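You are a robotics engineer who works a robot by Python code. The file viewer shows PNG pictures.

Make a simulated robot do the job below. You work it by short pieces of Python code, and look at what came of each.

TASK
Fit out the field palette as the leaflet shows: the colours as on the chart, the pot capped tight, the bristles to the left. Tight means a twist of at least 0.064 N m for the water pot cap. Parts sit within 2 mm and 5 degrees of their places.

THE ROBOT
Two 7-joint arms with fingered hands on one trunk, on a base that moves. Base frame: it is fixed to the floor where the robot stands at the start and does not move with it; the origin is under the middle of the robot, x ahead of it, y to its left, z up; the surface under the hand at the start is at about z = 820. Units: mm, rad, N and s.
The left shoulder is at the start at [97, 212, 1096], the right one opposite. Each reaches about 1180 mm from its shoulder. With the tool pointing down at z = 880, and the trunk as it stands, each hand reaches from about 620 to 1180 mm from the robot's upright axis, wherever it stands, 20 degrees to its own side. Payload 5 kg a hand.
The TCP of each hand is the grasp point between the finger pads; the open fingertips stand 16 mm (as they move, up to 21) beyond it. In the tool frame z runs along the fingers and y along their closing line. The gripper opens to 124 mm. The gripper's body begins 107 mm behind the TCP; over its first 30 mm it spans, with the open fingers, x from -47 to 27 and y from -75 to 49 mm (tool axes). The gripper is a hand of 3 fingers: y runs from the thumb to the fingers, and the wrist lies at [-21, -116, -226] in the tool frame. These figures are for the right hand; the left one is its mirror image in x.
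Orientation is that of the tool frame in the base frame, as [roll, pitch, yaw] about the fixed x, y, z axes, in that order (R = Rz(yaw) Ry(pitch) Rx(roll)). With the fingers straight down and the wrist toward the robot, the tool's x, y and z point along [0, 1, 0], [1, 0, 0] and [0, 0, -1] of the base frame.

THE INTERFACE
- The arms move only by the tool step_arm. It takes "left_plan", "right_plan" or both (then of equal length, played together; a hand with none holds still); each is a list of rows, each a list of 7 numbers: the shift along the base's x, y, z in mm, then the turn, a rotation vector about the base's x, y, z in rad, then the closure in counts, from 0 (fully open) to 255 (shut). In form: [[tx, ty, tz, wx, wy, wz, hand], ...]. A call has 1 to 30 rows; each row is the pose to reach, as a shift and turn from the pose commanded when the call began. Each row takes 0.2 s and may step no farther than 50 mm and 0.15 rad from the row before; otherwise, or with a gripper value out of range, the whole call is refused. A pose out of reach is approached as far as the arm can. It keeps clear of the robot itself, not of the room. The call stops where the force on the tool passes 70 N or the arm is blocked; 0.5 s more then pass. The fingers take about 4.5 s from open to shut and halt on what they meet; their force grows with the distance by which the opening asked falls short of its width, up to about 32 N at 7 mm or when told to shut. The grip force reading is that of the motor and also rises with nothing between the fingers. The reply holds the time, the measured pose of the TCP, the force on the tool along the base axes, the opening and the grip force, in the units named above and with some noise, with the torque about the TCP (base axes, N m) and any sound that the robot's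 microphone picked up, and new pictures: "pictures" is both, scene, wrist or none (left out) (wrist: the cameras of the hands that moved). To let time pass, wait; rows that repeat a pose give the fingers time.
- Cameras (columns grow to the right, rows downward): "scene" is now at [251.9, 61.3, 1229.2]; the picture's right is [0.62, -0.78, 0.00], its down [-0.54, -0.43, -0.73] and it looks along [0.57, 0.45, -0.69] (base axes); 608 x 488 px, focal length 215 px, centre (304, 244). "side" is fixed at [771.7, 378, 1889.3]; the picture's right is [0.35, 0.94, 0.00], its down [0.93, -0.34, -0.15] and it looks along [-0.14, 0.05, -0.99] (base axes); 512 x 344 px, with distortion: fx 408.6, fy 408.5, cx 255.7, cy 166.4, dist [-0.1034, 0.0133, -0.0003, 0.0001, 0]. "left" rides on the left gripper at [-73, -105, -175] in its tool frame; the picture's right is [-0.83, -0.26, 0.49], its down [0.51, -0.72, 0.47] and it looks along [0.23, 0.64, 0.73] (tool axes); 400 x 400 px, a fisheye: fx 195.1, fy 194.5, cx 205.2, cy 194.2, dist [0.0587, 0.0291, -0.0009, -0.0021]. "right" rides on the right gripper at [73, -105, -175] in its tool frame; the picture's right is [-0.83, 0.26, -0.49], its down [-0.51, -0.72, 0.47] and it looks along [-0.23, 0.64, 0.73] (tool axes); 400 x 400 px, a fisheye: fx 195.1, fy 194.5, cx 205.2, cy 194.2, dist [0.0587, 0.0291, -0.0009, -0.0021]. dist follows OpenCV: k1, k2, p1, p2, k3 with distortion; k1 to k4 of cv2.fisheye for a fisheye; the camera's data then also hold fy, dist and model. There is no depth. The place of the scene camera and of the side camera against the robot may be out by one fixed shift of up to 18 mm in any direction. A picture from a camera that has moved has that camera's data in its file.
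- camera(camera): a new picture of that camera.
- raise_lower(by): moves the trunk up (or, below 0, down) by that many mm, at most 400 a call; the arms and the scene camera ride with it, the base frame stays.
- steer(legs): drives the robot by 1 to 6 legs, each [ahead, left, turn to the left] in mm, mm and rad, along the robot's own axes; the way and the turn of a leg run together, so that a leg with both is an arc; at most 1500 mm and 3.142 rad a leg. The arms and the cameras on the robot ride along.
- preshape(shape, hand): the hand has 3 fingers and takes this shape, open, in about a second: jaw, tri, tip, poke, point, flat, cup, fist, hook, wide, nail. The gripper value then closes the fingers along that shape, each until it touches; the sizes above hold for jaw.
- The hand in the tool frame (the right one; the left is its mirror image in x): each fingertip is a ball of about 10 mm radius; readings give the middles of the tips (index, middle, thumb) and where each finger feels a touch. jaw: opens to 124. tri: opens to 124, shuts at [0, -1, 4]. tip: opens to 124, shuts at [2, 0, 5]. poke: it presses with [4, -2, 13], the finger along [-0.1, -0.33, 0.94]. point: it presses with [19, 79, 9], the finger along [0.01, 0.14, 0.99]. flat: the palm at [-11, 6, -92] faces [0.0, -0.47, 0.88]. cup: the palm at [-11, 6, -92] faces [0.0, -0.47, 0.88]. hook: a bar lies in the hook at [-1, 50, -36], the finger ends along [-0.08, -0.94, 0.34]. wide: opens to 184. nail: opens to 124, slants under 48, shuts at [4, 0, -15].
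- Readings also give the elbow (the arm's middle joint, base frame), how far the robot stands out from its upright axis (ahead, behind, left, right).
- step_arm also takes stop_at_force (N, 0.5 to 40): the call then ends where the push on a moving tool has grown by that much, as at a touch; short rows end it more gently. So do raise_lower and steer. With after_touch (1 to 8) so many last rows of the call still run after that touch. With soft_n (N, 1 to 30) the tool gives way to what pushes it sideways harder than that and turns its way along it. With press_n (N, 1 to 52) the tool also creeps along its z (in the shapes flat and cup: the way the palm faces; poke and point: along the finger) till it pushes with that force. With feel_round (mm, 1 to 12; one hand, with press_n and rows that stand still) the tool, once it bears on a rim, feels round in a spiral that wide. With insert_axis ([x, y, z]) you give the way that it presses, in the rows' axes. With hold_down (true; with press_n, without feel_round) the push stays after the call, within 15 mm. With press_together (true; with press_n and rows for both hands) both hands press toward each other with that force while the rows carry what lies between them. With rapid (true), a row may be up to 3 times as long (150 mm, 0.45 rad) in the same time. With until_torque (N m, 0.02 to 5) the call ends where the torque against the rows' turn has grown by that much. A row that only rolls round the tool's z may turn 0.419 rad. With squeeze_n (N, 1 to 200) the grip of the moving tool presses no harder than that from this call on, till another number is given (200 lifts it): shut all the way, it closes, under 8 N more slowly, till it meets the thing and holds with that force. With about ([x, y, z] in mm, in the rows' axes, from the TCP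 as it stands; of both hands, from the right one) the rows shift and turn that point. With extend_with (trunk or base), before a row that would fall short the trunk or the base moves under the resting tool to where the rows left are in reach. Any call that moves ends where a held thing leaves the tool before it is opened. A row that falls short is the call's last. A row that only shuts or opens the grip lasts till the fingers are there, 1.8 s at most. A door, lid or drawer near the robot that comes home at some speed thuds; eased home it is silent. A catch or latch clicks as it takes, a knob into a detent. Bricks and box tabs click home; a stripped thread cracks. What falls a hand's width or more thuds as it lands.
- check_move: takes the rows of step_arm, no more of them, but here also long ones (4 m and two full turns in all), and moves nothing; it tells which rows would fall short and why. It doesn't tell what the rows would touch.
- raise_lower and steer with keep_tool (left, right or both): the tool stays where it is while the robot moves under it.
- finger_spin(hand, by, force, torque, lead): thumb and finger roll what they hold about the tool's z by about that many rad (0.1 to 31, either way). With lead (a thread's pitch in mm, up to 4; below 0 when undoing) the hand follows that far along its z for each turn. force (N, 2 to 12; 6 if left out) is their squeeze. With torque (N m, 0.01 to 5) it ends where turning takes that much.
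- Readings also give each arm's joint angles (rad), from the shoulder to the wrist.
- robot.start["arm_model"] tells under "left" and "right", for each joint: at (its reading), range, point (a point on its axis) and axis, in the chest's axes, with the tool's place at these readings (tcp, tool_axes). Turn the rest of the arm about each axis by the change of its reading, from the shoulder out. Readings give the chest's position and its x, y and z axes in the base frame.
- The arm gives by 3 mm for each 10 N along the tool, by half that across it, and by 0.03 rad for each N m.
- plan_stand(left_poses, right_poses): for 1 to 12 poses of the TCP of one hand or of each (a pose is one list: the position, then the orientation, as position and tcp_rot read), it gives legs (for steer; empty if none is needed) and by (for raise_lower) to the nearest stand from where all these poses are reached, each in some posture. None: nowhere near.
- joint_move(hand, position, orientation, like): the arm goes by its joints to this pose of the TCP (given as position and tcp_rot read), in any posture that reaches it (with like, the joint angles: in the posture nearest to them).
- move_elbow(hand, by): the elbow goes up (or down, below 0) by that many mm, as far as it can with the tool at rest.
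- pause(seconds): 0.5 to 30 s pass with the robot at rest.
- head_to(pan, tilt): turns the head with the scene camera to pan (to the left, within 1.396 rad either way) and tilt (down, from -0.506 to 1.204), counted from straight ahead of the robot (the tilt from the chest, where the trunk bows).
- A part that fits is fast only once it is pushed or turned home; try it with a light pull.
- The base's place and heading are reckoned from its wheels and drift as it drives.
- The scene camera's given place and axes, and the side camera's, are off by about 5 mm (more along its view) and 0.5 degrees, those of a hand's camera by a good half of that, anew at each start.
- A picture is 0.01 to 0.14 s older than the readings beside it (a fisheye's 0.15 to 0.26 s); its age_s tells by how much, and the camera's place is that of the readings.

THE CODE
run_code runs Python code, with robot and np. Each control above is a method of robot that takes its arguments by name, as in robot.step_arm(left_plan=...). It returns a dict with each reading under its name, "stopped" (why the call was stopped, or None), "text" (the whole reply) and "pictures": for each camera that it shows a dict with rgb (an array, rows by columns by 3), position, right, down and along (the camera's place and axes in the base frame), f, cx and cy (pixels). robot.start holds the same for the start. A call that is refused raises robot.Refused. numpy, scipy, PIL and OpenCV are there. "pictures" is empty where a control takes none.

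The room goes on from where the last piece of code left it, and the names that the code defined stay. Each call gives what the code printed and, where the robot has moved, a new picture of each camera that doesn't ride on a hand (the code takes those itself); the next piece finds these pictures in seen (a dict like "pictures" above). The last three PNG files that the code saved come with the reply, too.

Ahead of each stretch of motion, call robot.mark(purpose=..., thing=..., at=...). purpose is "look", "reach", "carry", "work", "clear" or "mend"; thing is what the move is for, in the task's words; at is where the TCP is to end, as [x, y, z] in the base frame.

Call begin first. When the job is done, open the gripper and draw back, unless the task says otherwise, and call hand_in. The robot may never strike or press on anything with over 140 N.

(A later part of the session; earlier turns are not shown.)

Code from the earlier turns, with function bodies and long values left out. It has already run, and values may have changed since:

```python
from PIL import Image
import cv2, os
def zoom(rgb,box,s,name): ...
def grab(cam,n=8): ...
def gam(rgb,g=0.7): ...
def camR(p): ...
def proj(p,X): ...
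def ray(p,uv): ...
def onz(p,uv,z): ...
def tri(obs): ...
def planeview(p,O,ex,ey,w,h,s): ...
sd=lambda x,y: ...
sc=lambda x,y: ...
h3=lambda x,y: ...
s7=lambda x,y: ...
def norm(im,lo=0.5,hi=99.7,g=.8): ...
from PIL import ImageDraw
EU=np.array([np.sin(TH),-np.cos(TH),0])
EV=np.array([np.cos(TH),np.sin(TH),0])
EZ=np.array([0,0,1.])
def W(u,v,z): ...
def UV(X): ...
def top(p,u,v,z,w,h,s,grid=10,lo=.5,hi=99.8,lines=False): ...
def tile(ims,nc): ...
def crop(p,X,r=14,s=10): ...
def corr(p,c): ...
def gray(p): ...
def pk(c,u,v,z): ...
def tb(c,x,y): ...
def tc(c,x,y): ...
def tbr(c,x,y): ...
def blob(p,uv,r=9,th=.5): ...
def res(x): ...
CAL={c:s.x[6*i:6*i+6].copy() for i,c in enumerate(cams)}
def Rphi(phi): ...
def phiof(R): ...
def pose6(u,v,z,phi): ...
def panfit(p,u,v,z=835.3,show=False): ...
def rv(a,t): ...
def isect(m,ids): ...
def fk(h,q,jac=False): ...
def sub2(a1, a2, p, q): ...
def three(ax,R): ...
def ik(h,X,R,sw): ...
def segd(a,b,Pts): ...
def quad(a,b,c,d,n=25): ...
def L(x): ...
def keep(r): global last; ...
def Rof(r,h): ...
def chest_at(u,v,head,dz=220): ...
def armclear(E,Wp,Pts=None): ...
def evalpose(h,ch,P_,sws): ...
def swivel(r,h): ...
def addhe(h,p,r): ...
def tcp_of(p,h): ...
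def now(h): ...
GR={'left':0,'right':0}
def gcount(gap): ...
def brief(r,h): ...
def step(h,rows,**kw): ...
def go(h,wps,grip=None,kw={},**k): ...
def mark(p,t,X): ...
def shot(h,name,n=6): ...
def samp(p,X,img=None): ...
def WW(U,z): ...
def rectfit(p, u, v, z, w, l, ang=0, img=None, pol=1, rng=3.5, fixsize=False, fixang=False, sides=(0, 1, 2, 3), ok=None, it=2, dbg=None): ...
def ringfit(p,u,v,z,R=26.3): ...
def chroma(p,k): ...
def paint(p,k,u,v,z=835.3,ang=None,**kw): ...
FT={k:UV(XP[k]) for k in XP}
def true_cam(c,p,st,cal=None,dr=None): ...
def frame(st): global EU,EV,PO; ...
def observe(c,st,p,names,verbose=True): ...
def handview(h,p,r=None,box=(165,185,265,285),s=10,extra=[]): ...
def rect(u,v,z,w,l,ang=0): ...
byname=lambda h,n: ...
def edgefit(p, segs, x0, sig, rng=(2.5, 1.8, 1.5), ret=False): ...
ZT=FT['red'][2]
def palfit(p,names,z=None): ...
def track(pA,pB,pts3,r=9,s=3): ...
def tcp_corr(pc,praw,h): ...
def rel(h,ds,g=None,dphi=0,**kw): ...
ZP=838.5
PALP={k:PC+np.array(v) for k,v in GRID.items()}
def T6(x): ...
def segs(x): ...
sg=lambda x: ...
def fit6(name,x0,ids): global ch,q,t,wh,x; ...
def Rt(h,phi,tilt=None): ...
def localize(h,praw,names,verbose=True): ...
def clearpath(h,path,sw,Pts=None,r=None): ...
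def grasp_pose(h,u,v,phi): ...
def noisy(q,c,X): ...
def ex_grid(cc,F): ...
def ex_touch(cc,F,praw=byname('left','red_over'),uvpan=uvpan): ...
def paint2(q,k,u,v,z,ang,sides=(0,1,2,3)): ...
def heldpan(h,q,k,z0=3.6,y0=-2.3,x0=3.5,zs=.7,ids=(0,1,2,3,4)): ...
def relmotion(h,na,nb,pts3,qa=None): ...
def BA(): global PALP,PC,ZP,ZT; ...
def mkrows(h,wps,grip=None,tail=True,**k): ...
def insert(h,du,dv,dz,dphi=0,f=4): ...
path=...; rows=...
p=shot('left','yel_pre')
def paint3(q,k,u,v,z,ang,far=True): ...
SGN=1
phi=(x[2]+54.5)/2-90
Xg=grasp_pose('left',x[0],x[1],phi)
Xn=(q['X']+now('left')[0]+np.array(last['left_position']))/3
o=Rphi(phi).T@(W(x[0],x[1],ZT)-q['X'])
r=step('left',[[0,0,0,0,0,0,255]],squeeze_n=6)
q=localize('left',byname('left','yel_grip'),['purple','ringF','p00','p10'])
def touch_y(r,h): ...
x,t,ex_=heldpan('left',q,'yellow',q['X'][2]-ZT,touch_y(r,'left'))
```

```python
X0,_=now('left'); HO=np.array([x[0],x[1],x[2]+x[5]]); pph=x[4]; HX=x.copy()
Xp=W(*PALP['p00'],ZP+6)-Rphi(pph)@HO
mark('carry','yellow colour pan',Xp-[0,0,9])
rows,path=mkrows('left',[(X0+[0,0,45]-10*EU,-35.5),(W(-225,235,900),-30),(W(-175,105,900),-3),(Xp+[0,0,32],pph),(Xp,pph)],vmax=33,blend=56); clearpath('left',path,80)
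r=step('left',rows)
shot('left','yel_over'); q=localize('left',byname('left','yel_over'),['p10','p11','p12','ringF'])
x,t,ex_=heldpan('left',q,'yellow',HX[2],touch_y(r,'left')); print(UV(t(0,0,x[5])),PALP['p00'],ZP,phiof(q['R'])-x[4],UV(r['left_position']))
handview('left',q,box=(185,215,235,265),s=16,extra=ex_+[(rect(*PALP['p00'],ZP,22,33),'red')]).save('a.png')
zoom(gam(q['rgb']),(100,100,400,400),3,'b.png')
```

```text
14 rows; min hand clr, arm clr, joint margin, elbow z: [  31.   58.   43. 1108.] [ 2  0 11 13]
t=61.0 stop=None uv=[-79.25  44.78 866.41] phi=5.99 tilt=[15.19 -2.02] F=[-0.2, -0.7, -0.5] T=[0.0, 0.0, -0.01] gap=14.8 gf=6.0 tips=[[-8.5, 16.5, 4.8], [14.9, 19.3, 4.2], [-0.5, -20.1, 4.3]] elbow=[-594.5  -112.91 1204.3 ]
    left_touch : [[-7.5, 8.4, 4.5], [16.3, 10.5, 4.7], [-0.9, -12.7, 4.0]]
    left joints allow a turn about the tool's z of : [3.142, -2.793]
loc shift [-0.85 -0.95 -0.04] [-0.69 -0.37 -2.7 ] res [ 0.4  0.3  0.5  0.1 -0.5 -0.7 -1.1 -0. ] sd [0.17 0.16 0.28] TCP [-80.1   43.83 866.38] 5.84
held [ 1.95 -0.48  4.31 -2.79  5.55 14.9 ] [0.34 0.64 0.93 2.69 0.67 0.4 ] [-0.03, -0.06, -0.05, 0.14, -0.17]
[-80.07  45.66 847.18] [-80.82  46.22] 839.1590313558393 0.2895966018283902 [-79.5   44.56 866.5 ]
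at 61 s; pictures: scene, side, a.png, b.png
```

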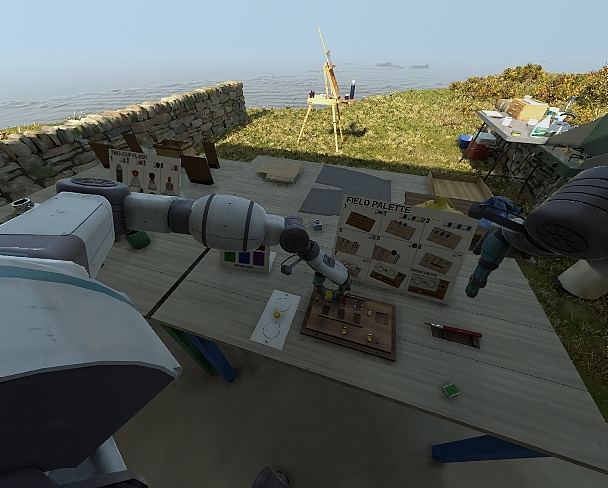

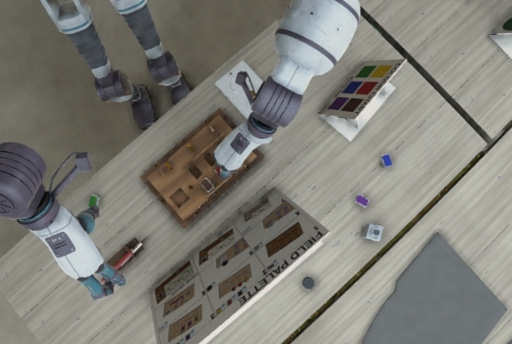

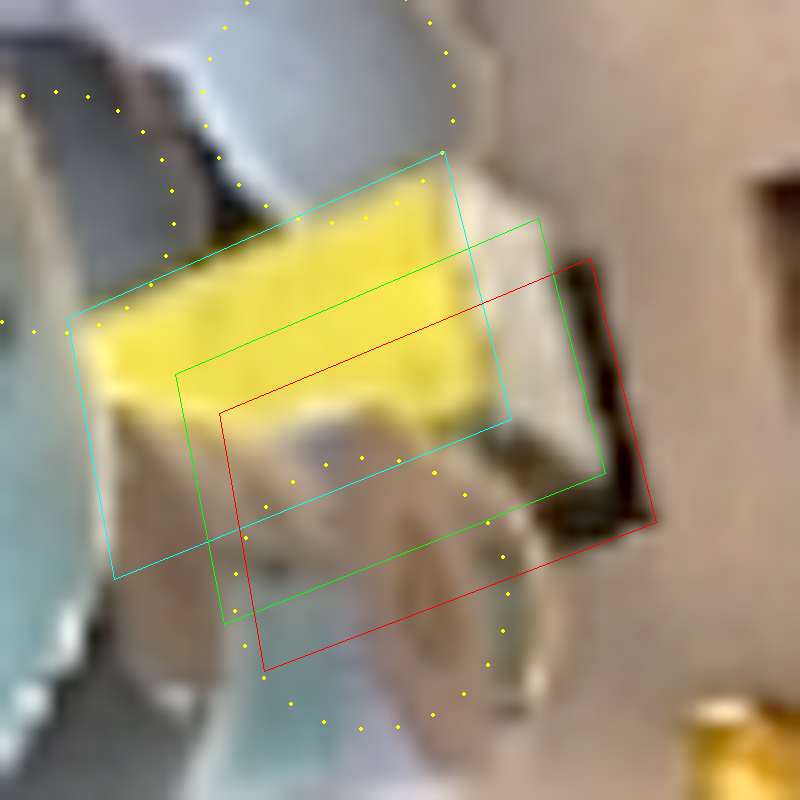

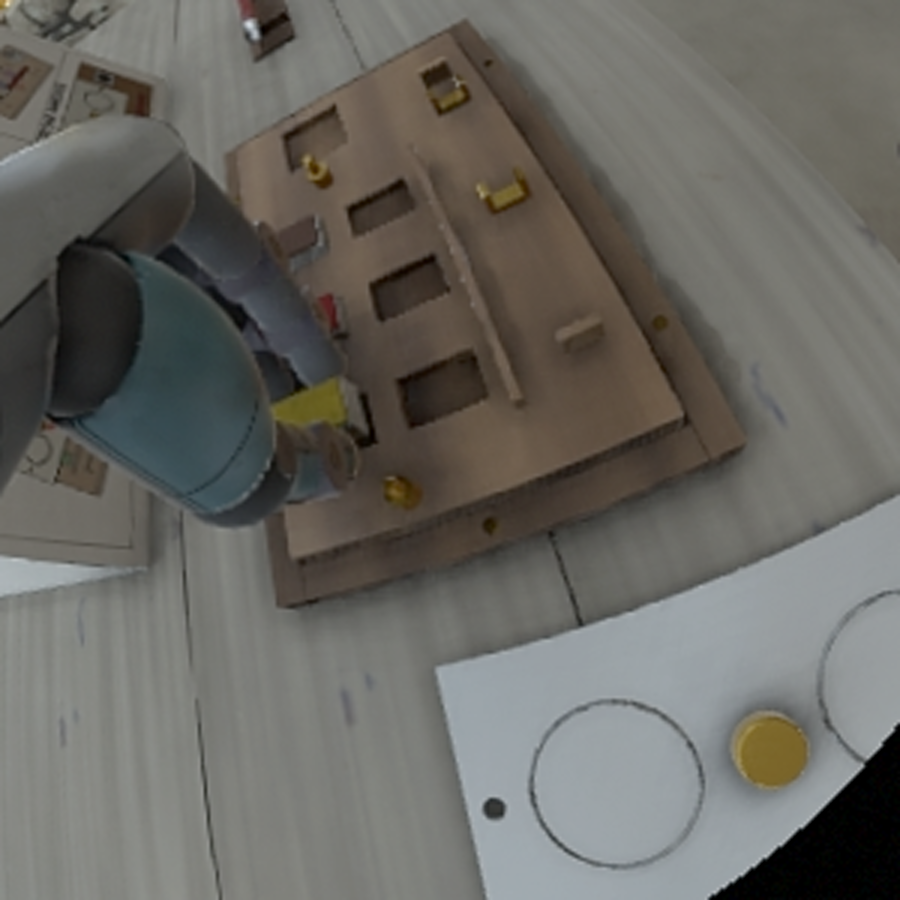

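```python
r=insert('left',-.55,.25,8,-.3)
def check_in(h,k,pk_,names,name):
    global q,x,t
    shot(h,name); q=localize(h,byname(h,name),names)
    x,t,ex_=heldpan(h,q,k,HX[2],HX[1],HX[0],ids=(0,1,3)); B_=UV(t(0,0,x[5])); print('bottom vs pocket',B_-np.r_[PALP[pk_],ZP])
    return B_-np.r_[PALP[pk_],ZP],handview(h,q,box=(185,215,235,265) if h=='left' else (175,215,225,265),s=16,extra=ex_+[(rect(*PALP[pk_],ZP,22,33),'red')])
def release(h,k,pk_,names,name,gap=28):
    global q
    mark('clear',k+' colour pan',now(h)[0]+[0,0,45]); r=rel(h,[(0,0,0.3)],gcount(gap))
    shot(h,name); q=localize(h,byname(h,name),names)
    return handview(h,q,box=(185,215,235,265) if h=='left' else (175,215,225,265),s=16,extra=[(rect(*PALP[pk_],ZP,22,33),'red'),(rect(*PALP[pk_],ZP+8.7,20.6,31.6),'cyan')])
HX=x.copy(); NM=['p10','p11','p12','ringF']
e,A=check_in('left','yellow','p00',NM,'yel_in')
if e[2]<-1.2: A=tile([A,release('left','yellow','p00',NM,'yel_rel')],2)
A.save('a.png')
```

```text
t=62.7 stop=stopped in row 6 (left hand): the force on the tool changed by as much as was asked; the commanded pose now lies on the row's line, as far along as the tool got uv=[-80.48  45.16 859.45] phi=5.79 tilt=[18.27  2.05] F=[-1.7, -1.0, -0.6] T=[-0.03, 0.03, -0.08] gap=14.8 gf=6.2 tips=[[-8.5, 16.5, 4.8], [14.9, 19.3, 4.2], [-0.5, -20.1, 4.3]] elbow=[-594.31 -112.45 1204.2 ]
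    left_touch : [[-8.7, 9.6, 5.1], [19.5, 15.3, 7.4], [-1.1, -12.1, 4.4]]
    left joints allow a turn about the tool's z of : [3.142, -2.793]
    stopped in row 6 (left hand) : the force on the tool changed by as much as was asked; the commanded pose now lies on the row's line, as far along as the tool got
loc shift [ 0.49 -1.22 -0.5 ] [ 0.06 -0.15 -1.49] res [ 0.7  0.2  0.3 -1.  -0.4  0.5 -1.6  0.2] sd [0.18 0.16 0.27] TCP [-79.99  43.95 858.94] 5.71
held [ 1.9  -0.4   4.3  -1.94  4.57 14.6 ] [0.25 0.46 0.62 2.84 0.99 0.5 ] [-0.07, -0.06, 0.26]
bottom vs pocket [ 0.76 -0.41  0.9 ]
at 63 s; pictures: scene, side, a.png
```

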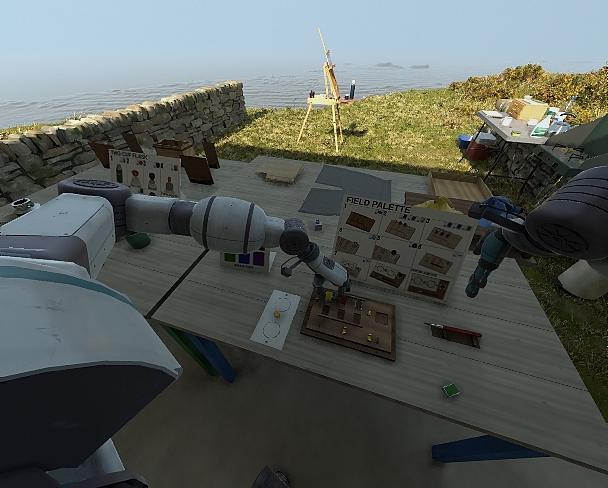

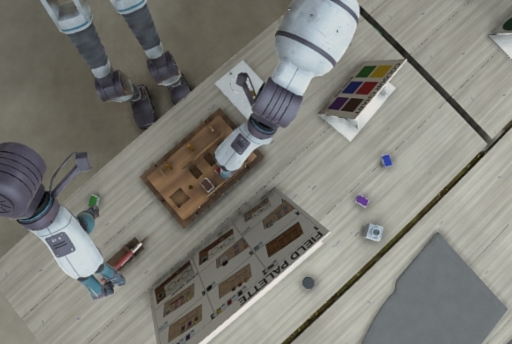

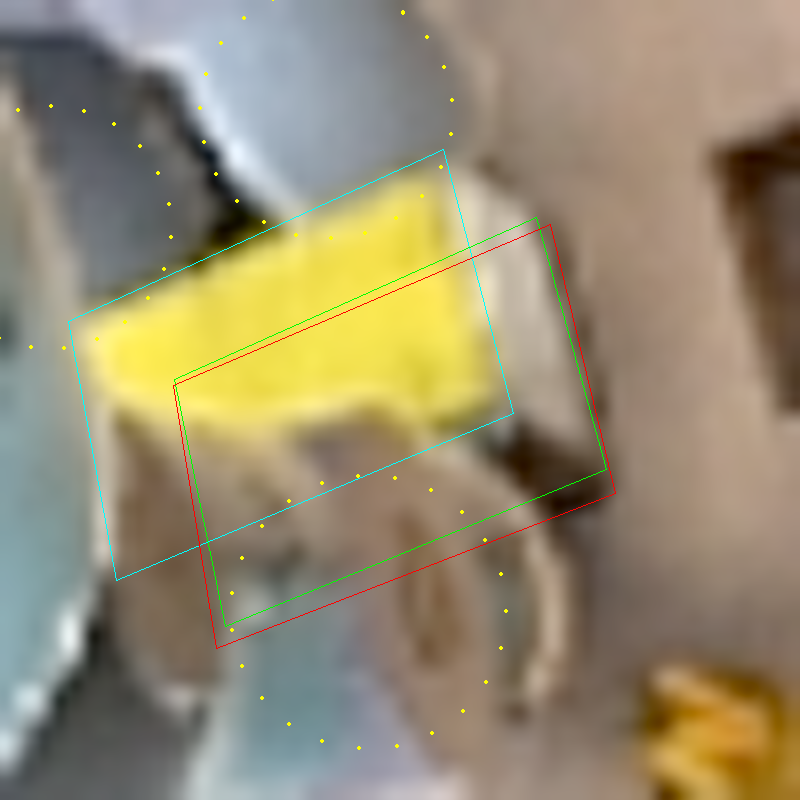

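```python
th=np.radians(5); rows=[]
for a,z in [(0.1,.1),(.55,-.8),(1,-1.5),(1,-2.4),(1,-3.2),(1,-4),(1,-4.8)]:
    rows.append(L(np.r_[-.75*EU-1.75*a*EV+z*EZ,a*th*EU-np.radians(.4)*EZ,255]))
r=step('left',rows,stop_at_force=4)
e,A=check_in('left','yellow','p00',NM,'yel_in2')
if e[2]<-1.2: A=tile([A,release('left','yellow','p00',NM,'yel_rel')],2)
A.save('a.png')
```

```text
t=64.9 stop=stopped in row 7 (left hand): the force on the tool changed by as much as was asked; the commanded pose now lies on the row's line, as far along as the tool got uv=[-80.81  43.12 857.28] phi=5.25 tilt=[16.8  90.85] F=[-0.4, -1.3, 0.5] T=[-0.03, -0.01, 0.0] gap=15.9 gf=6.1 tips=[[-8.0, 17.0, 5.7], [15.0, 18.9, 4.1], [0.2, -19.2, 3.3]] elbow=[-598.76 -119.61 1202.3 ]
    left_touch : [[-8.0, 10.5, 5.5], [16.1, 11.2, 3.9], [-0.8, -11.0, 4.2]]
    left joints allow a turn about the tool's z of : [3.316, -2.094]
    stopped in row 7 (left hand) : the force on the tool changed by as much as was asked; the commanded pose now lies on the row's line, as far along as the tool got
loc shift [ 0.22 -0.3  -0.57] [ 0.17 -0.04 -4.13] res [-0.1  0.4  0.2 -0.4  0.2 -0.1 -0.4 -0. ] sd [0.14 0.13 0.23] TCP [-80.59  42.82 856.71] 5.01
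held [ 1.97  0.11  4.05 -0.21  3.58 14.6 ] [0.27 0.51 0.7  2.42 0.94 0.5 ] [0.01, -0.0, -0.07]
bottom vs pocket [ 0.21  0.24 -0.85]
at 65 s; pictures: scene, side, a.png
```

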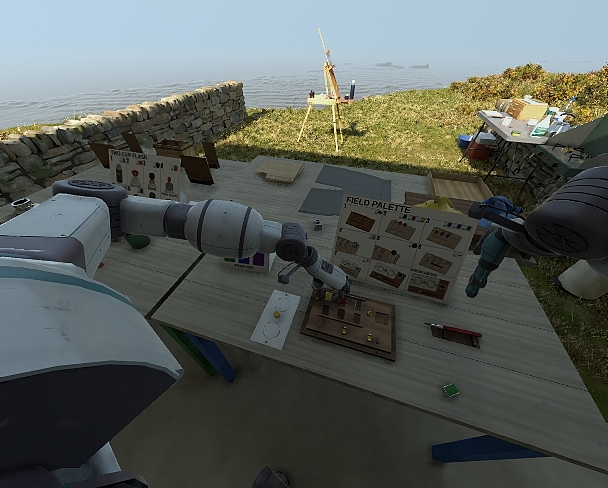

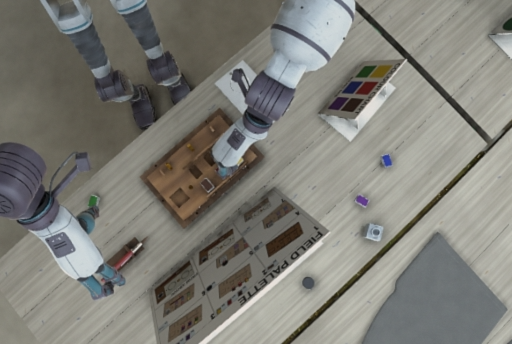

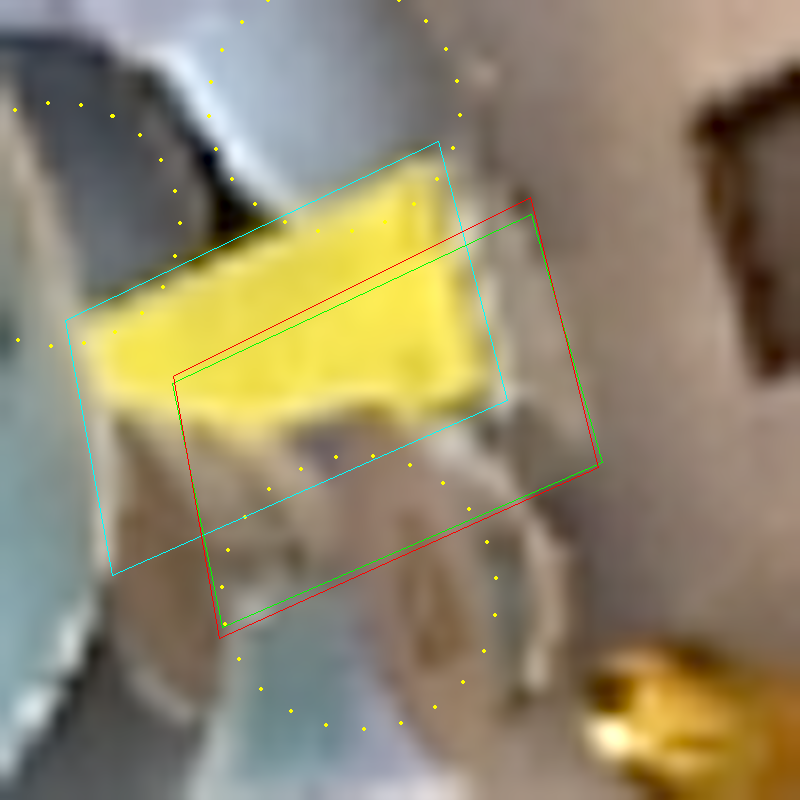

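```python
release('left','yellow','p00',NM,'yel_rel').save('a.png')
```

```text
t=66.4 stop=None uv=[-81.55  42.97 857.16] phi=5.25 tilt=[15.09 90.65] F=[-1.1, -0.1, 0.1] T=[0.0, 0.0, -0.03] gap=30.7 gf=3.4 tips=[[-7.5, 24.0, 4.2], [16.2, 23.5, 5.6], [-0.1, -25.4, 3.2]] elbow=[-598.76 -119.61 1202.3 ]
    left joints allow a turn about the tool's z of : [3.316, -2.094]
loc shift [ 0.16 -0.43 -0.32] [ 0.05 -0.05 -3.95] res [ 0.1  0.2 -0.8  0.2  1.1 -0.6 -0.3 -0.1] sd [0.14 0.14 0.24] TCP [-81.4   42.54 856.84] 5.02
at 66 s; pictures: scene, side, a.png
```

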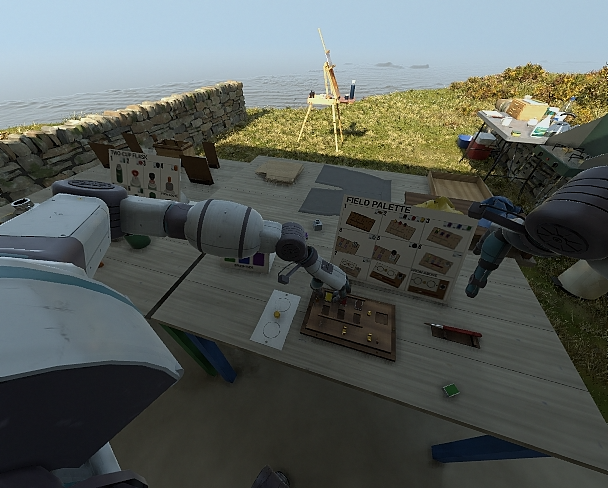

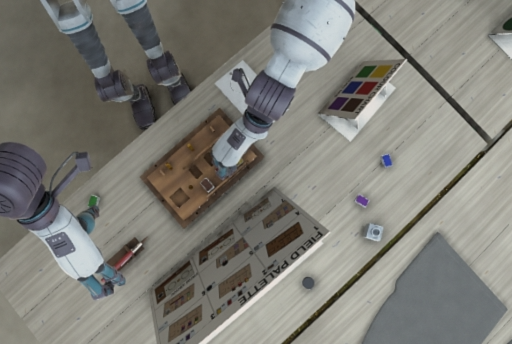

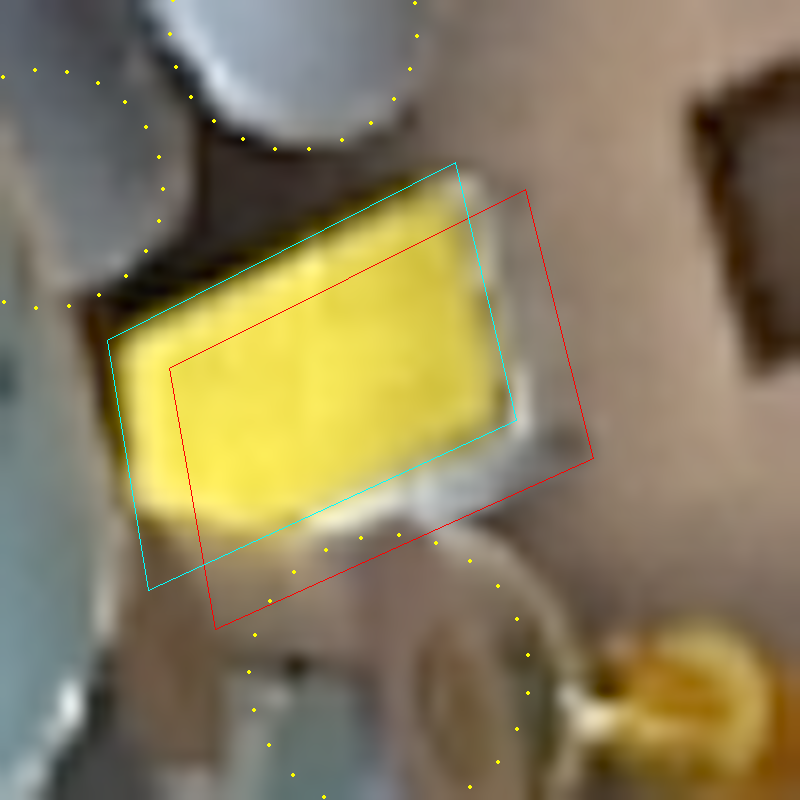

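```python
XL,_=now('left'); XR,_=now('right'); PANOFF=np.array([3.3,-1.0,0]); ZG=ZT+4.0
phL=-26.3; GL=grasp_pose('left',*FT['blue'][:2],phL); phR=122; GRr=grasp_pose('right',*FT['green'][:2],phR)
rl,pl=mkrows('left',[(XL+[0,0,50],5),(W(-215,120,925),-10),(W(-260,295,925),-24),(GL+[0,0,70],phL),(GL+[0,0,26],phL)],gcount(39),blend=50,vmax=40,gfrac=(.15,.5)); clearpath('left',pl,85)
rr,pr=mkrows('right',[(GRr+[0,0,80],phR),(GRr+[0,0,30],phR)],gcount(39),blend=90,nmin=len(rl)-1); clearpath('right',pr,65)
print(len(rl),len(rr),robot.check_move(left_plan=rl,right_plan=rr)['text'])
def step2(rl,rr,**kw):
    r=keep(robot.step_arm(left_plan=rl,right_plan=rr,**kw))
    for h,rows in [('left',rl),('right',rr)]:
        GR[h]=rows[-1][6]; addhe(h,robot.camera(camera=h)['pictures'][h],r); brief(r,h)
    return r
mark('reach','green colour pan (right hand) and blue colour pan (left hand)',GRr)
r=step2(rl,rr)
zoom(gam(shot('left','blue_pre')['rgb']),(0,0,400,400),3,'a.png'); zoom(gam(shot('right','green_pre')['rgb']),(0,0,400,400),3,'b.png')
print(swivel(r,'left'),swivel(r,'right'))
```

```text
16 rows; min hand clr, arm clr, joint margin, elbow z: [  39.   75.   37. 1137.] [ 7 15 13  0]
16 rows; min hand clr, arm clr, joint margin, elbow z: [ 191.  389.   24. 1032.] [ 0  0  9 15]
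17 17 every row is in reach
left fingertips at the last pose, as now bent (base frame): [[718.0, 722.0, 861.0], [742.0, 721.0, 861.0], [730.0, 771.0, 862.0]]
right fingertips at the last pose, as now bent (base frame): [[596.0, 54.0, 865.0], [617.0, 40.0, 864.0], [518.0, -67.0, 865.0]]
t=70.4 stop=None uv=[-371.43  311.08  866.08] phi=-26.52 tilt=[11.69 -8.81] F=[0.0, -0.8, 0.5] T=[0.05, 0.0, 0.02] gap=38.9 gf=0.1 tips=[[-8.3, 28.4, 5.4], [15.9, 29.3, 5.7], [0.7, -30.0, 3.9]] elbow=[-510.35  -44.44 1189.6 ]
    left joints allow a turn about the tool's z of : [1.222, -4.538]
    right joints allow a turn about the tool's z of : [2.443, -3.491]
t=70.4 stop=None uv=[ 268.52 -122.3   867.98] phi=122.05 tilt=[-8.49 12.13] F=[0.2, 0.1, 0.1] T=[0.0, 0.0, 0.0] gap=38.4 gf=0.2 tips=[[7.9, 29.3, 5.0], [-16.0, 28.8, 5.0], [0.4, -29.6, 3.5]] elbow=[ 603.08 -562.77 1181.3 ]
    left joints allow a turn about the tool's z of : [1.222, -4.538]
    right joints allow a turn about the tool's z of : [2.443, -3.491]
(np.float64(2.818250691496401), 94) (np.float64(4.449790964230812), 90)
at 70 s; pictures: scene, side, a.png, b.png
```

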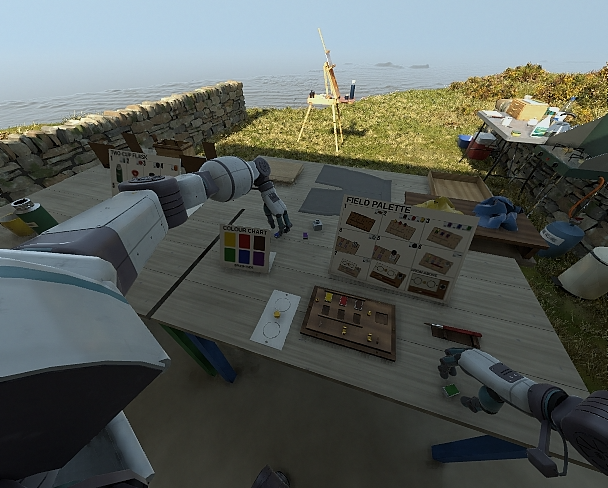

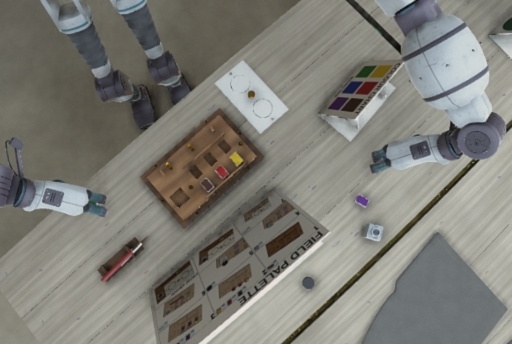

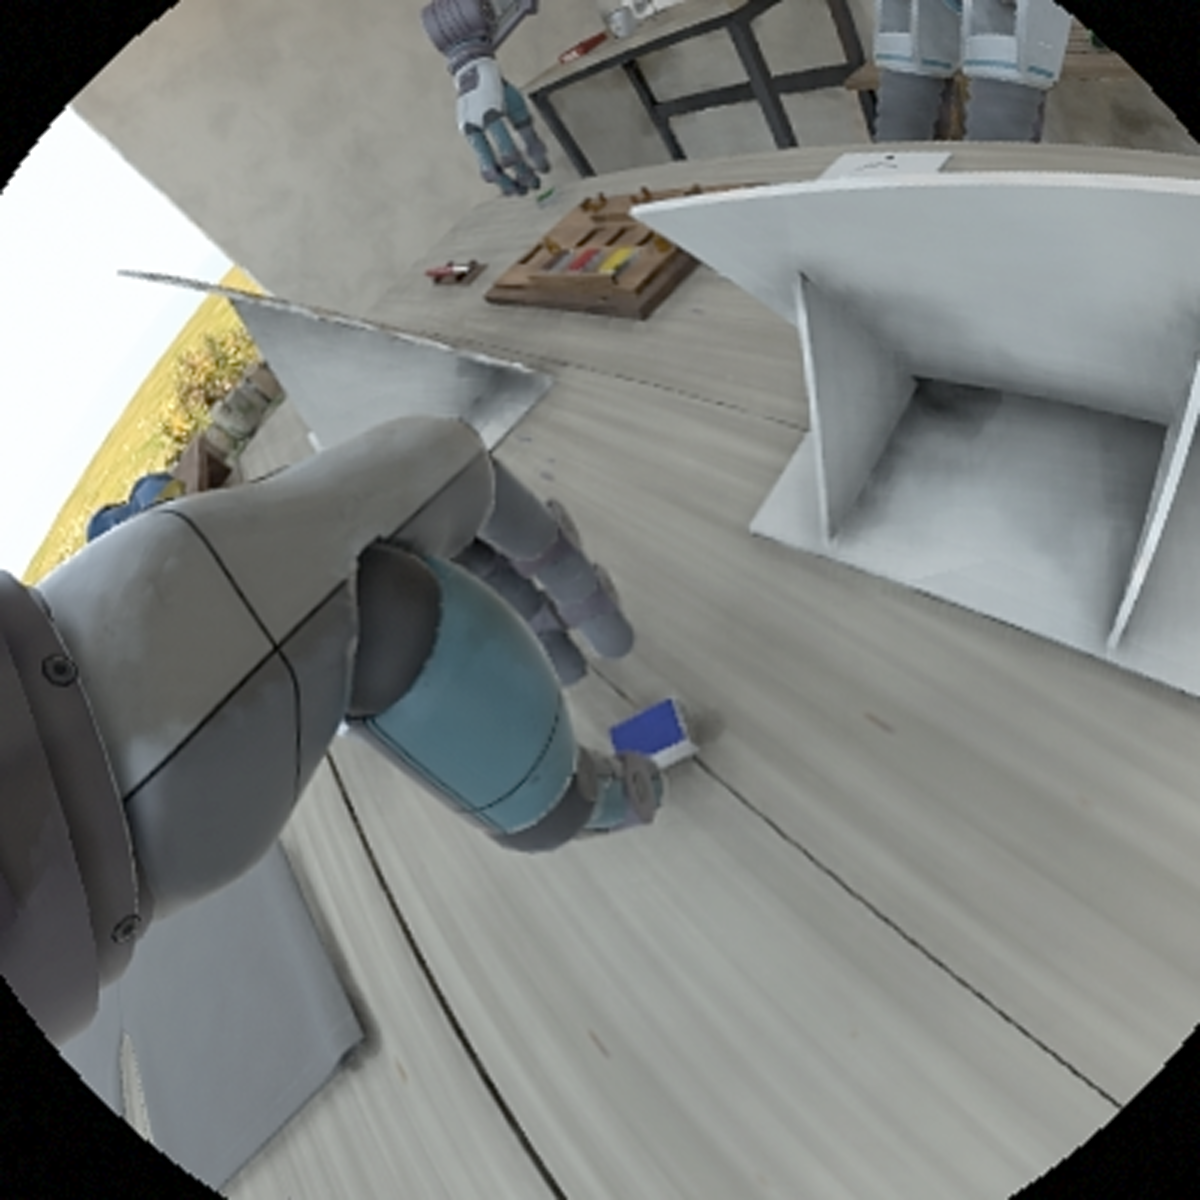

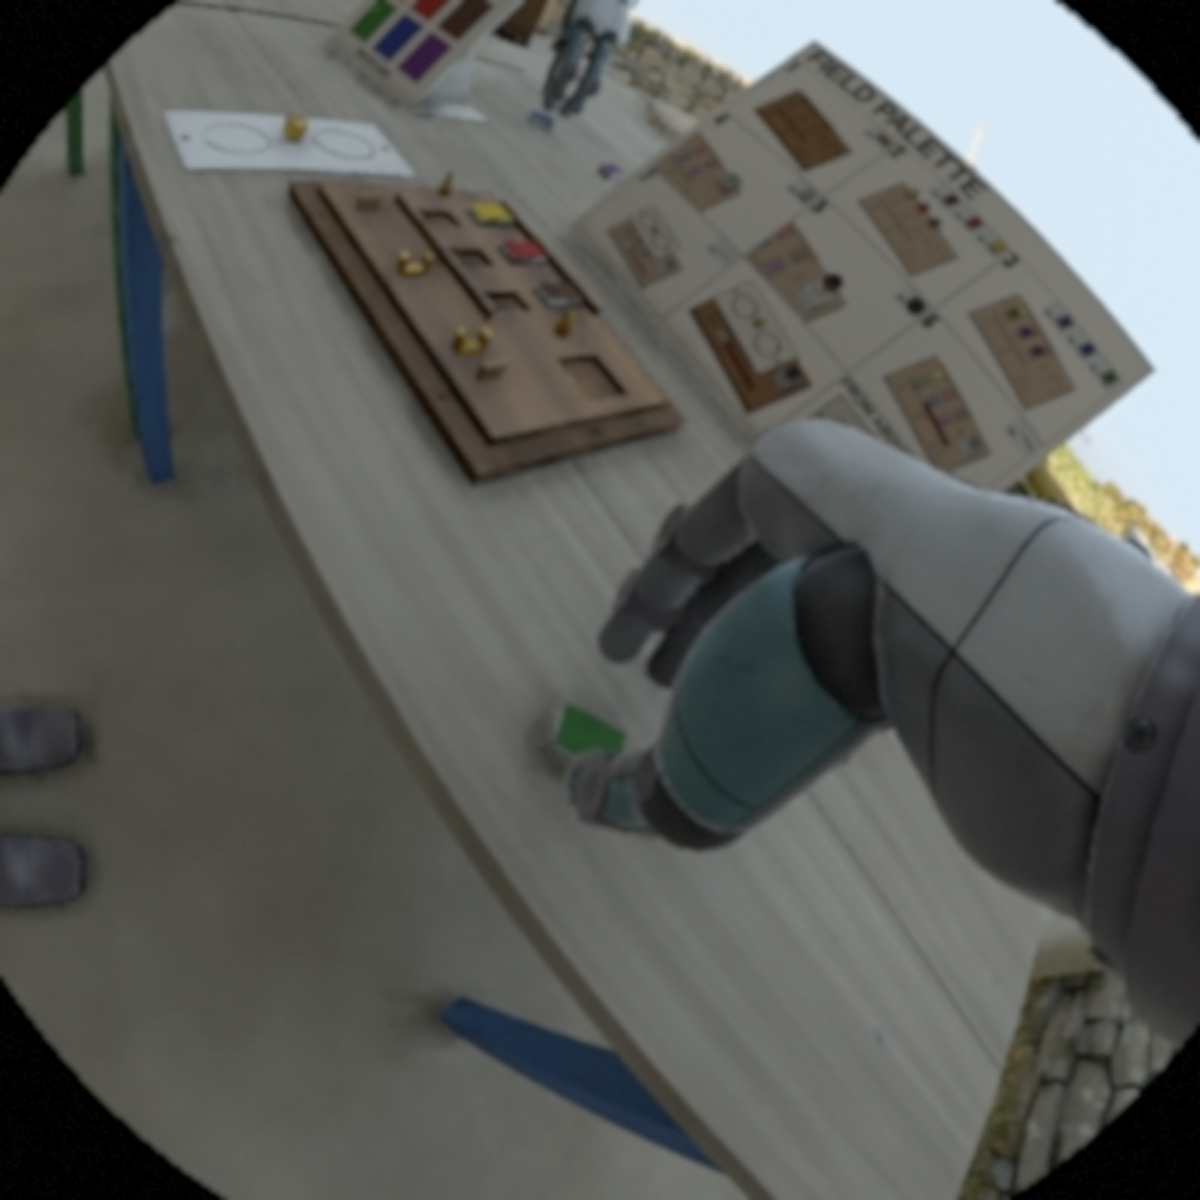

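```python
def plain(h,name):
    praw=byname(h,name); gray(praw); p=corr(praw,CAL[h]); X,R=tcp_of(praw,h); d=(np.array(last[h+'_position'])-X)/2
    p['position']=p['position']+d; p['X']=X+d; p['R']=R; p['st']=(X+d,R); return p
def handview(h,p,r=None,box=None,s=10,extra=[]):
    r=r or last; X,R=p['st'] if 'st' in p else now(h); x0,y0,x1,y1=box or ((165,185,265,285) if h=='left' else (145,185,245,285))
    I=Image.fromarray(norm(cv2.resize(p['rgbf'][y0:y1,x0:x1].astype(np.float32),None,fx=s,fy=s,interpolation=cv2.INTER_CUBIC),.2,99.9,.7)); d=ImageDraw.Draw(I)
    def px(P_): return (proj(p,P_)-[x0,y0]+.5)*s
    for t in r[h+'_fingertips']:
        c=X+R@t; n=c-p['position']; n/=np.linalg.norm(n); e1=np.cross(n,EZ); e1/=np.linalg.norm(e1); e2=np.cross(n,e1)
        for a in np.linspace(0,6.28,24): 
            x,y=px(c+9*(np.cos(a)*e1+np.sin(a)*e2)); d.ellipse([x-1.5,y-1.5,x+1.5,y+1.5],fill='yellow')
    for pl,col in extra: d.line([tuple(q) for q in px(np.array(list(pl)+[pl[0]]))],fill=col)
    return I
qL=plain('left','blue_pre'); qR=plain('right','green_pre')
SGN=1; xb=paint3(qL,'blue',*FT['blue'],63.7); SGN=-1; xg=paint3(qR,'green',*FT['green'],32)
print(UV(qL['X']),UV(qR['X']))
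tile([handview('left',qL,s=8,extra=[(rect(xb[0],xb[1],ZT,31.6,20.6,xb[2]),'cyan')]),handview('right',qR,s=8,extra=[(rect(xg[0],xg[1],ZT,31.6,20.6,xg[2]),'cyan')])],2).save('a.png')
ZG=839.3
phL=(xb[2]+63.7)/2-90; GL=grasp_pose('left',*xb[:2],phL); phR=(xg[2]+32)/2+90; GRr=grasp_pose('right',*xg[:2],phR)
if np.abs(xb[:2]-FT['blue'][:2]).max()<3 and np.abs(xg[:2]-FT['green'][:2]).max()<3:
    rl,_=mkrows('left',[(GL+[0,0,14],phL),(GL,phL)],vmax=12,start=qL['st'],nmin=5); rr,_=mkrows('right',[(GRr+[0,0,14],phR),(GRr,phR)],vmax=12,start=qR['st'],nmin=5)
    r=step2(rl,rr)
    shot('left','blue_low'); shot('right','green_low'); qL=plain('left','blue_low'); qR=plain('right','green_low')
    SGN=1; xb=paint3(qL,'blue',*FT['blue'],63.7); SGN=-1; xg=paint3(qR,'green',*FT['green'],32)
    print(Rphi(phL).T@(W(*xb[:2],ZT)-qL['X']),Rphi(phR).T@(W(*xg[:2],ZT)-qR['X']))
    tile([handview('left',qL,s=8,extra=[(rect(xb[0],xb[1],ZT,31.6,20.6,xb[2]),'cyan')]),handview('right',qR,s=8,extra=[(rect(xg[0],xg[1],ZT,31.6,20.6,xg[2]),'cyan')])],2).save('b.png')
```

```text
paint [-372.64  311.12   62.21] [0.13 0.13 0.89] [-0.08, -0.08, -0.48, -0.23]
paint [ 273.77 -120.99   31.  ] [0.14 0.13 0.86] [0.1, 0.05, 0.18, 0.32]
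[-371.62  310.67  866.39] [ 268.62 -122.34  867.64]
t=71.8 stop=None uv=[-371.64  308.29  839.33] phi=-26.81 tilt=[20.06 -9.05] F=[0.9, -0.4, 0.1] T=[0.01, 0.01, -0.05] gap=38.9 gf=0.1 tips=[[-8.3, 28.4, 5.4], [15.9, 29.3, 5.7], [0.7, -30.0, 3.9]] elbow=[-501.71  -45.71 1180.  ]
    left joints allow a turn about the tool's z of : [1.222, -1.396]
    right joints allow a turn about the tool's z of : [1.745, -3.665]
t=71.8 stop=None uv=[ 271.22 -121.47  839.11] phi=121.40 tilt=[-7.82 11.29] F=[0.0, 0.7, -0.2] T=[-0.02, -0.01, 0.0] gap=38.6 gf=0.1 tips=[[7.9, 29.3, 5.0], [-16.3, 29.1, 4.7], [0.4, -29.6, 3.5]] elbow=[ 602.19 -561.23 1172.8 ]
    left joints allow a turn about the tool's z of : [1.222, -1.396]
    right joints allow a turn about the tool's z of : [1.745, -3.665]
paint [-373.37  312.41   61.82] [0.11 0.13 0.75] [0.12, -0.03, -0.14, 0.64]
paint [ 273.77 -120.68   31.91] [0.12 0.12 0.75] [0.08, -0.01, -0.03, 0.25]
[ 2.53 -4.09  3.29] [-3.07 -0.67  3.84]
at 72 s; pictures: scene, side, a.png, b.png
```

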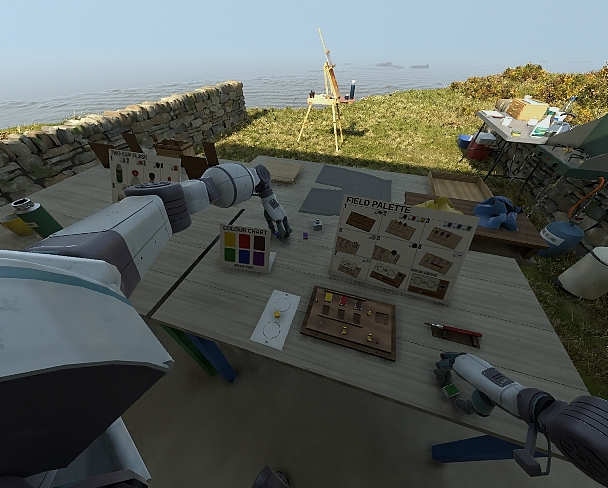

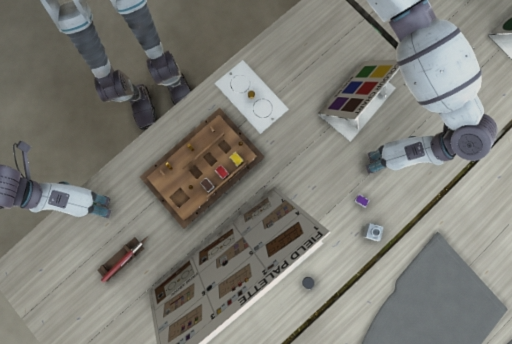

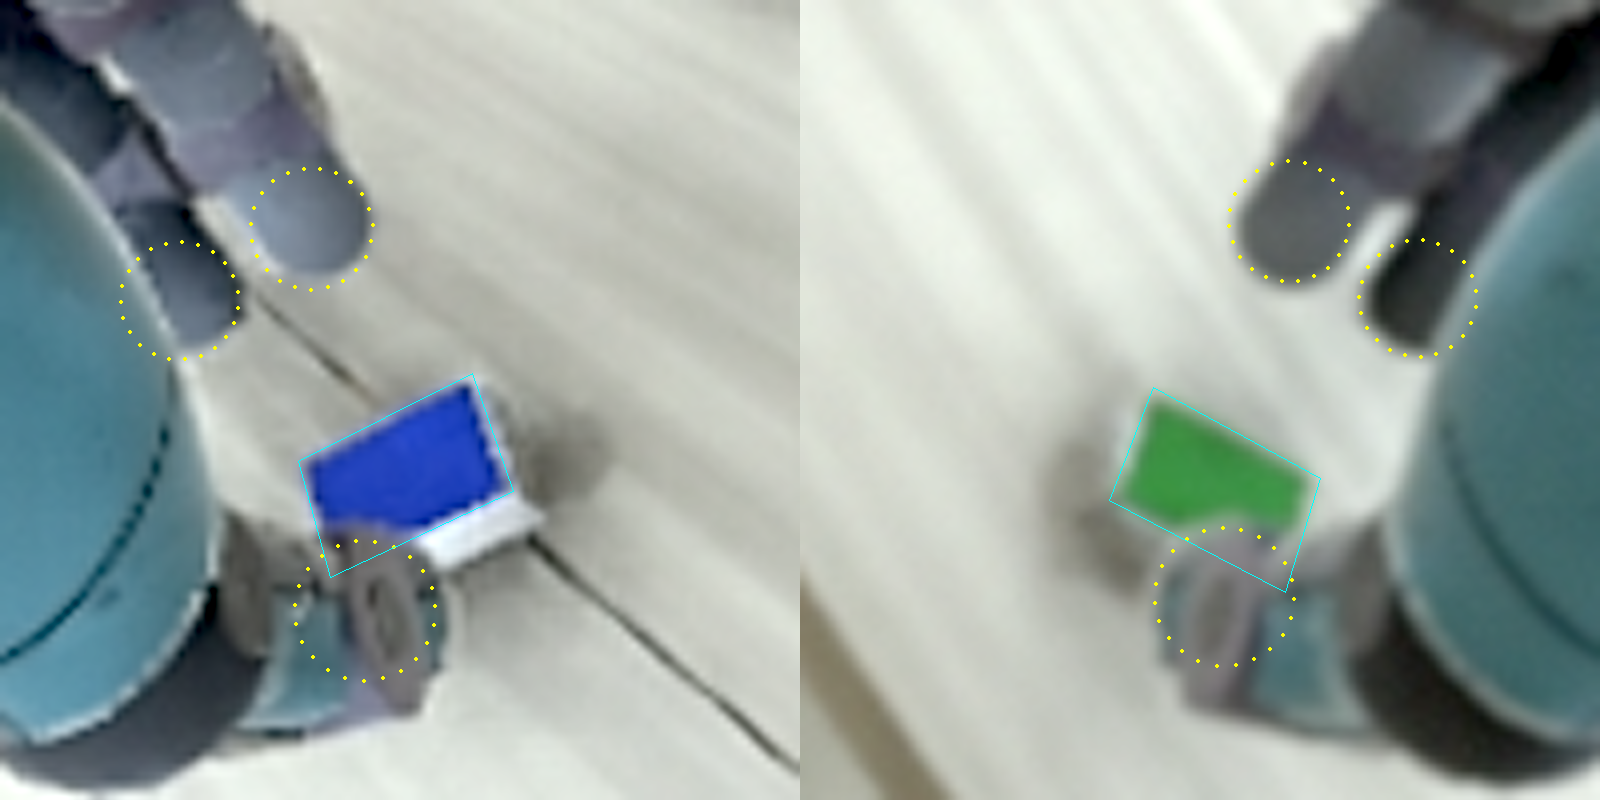

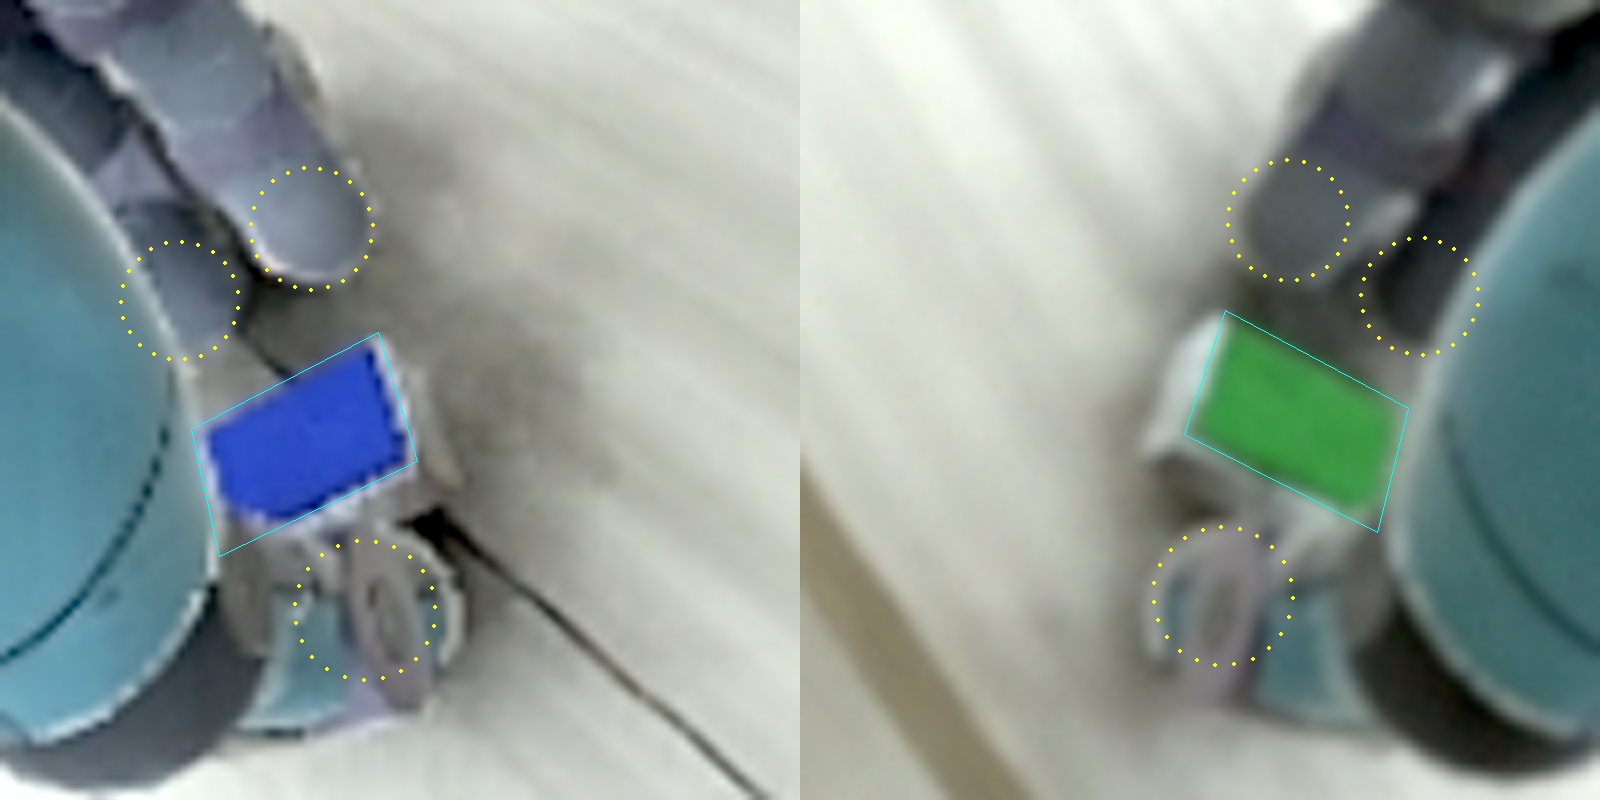

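```python
D=Rphi(phL)@[-.3,-2,0]
r=step2([L(np.r_[D,0,0,0,GR['left']+8]),L(np.r_[D,0,0,0,255])],[[0]*6+[GR['right']+8],[0]*6+[255]],squeeze_n=6)
shot('left','blue_grip'); shot('right','green_grip'); qL=plain('left','blue_grip'); qR=plain('right','green_grip')
HB,t,eL=heldpan('left',qL,'blue',qL['X'][2]-ZT,touch_y(r,'left')); HG,t,eR=heldpan('right',qR,'green',qR['X'][2]-ZT,touch_y(r,'right'))
print(touch_y(r,'left'),touch_y(r,'right'),qL['X'][2]-ZT,qR['X'][2]-ZT)
tile([handview('left',qL,box=(185,215,235,265),s=16,extra=eL),handview('right',qR,box=(175,215,225,265),s=16,extra=eR)],2).save('a.png')
```

```text
t=73.8 stop=None uv=[-371.96  307.92  838.8 ] phi=-26.84 tilt=[20.93 -7.68] F=[0.1, -0.7, 0.9] T=[0.02, 0.01, 0.0] gap=17.1 gf=6.0 tips=[[-9.0, 17.5, 5.4], [15.8, 16.9, 4.9], [0.3, -21.2, 4.0]] elbow=[-503.27  -45.31 1180.  ]
    left_touch : [[-10.1, 9.8, 4.7], [14.8, 8.2, 4.5], [0.0, -10.7, 4.4]]
    right_touch : [[7.6, 9.7, 4.2], [-16.1, 10.3, 5.2], [0.4, -11.0, 4.1]]
    left joints allow a turn about the tool's z of : [1.222, -1.396]
    right joints allow a turn about the tool's z of : [1.745, -3.665]
t=73.8 stop=None uv=[ 271.96 -123.11  839.  ] phi=121.38 tilt=[-9.95 12.47] F=[-0.4, 0.0, -1.0] T=[0.02, 0.01, -0.03] gap=17.2 gf=6.2 tips=[[7.8, 18.5, 5.0], [-15.6, 17.6, 5.5], [0.0, -19.0, 3.1]] elbow=[ 603.   -561.34 1170.5 ]
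    left_touch : [[-10.1, 9.8, 4.7], [14.8, 8.2, 4.5], [0.0, -10.7, 4.4]]
    right_touch : [[7.6, 9.7, 4.2], [-16.1, 10.3, 5.2], [0.4, -11.0, 4.1]]
    left joints allow a turn about the tool's z of : [1.222, -1.396]
    right joints allow a turn about the tool's z of : [1.745, -3.665]
held [ 3.37 -0.38  3.84 -0.64 -2.38 14.28] [0.26 0.48 0.65 2.3  0.6  0.44] [-0.16, -0.05, 0.05, 0.15, -0.14]
held [ 4.17 -0.17  3.4  -2.49  0.83 15.88] [0.3  0.54 0.78 2.75 0.64 0.57] [0.04, -0.03, -0.09, -0.02, -0.16]
-0.7459999999999996 -0.5389999999999997 4.030214796573432 3.8785728962384383
at 74 s; pictures: scene, side, a.png
```

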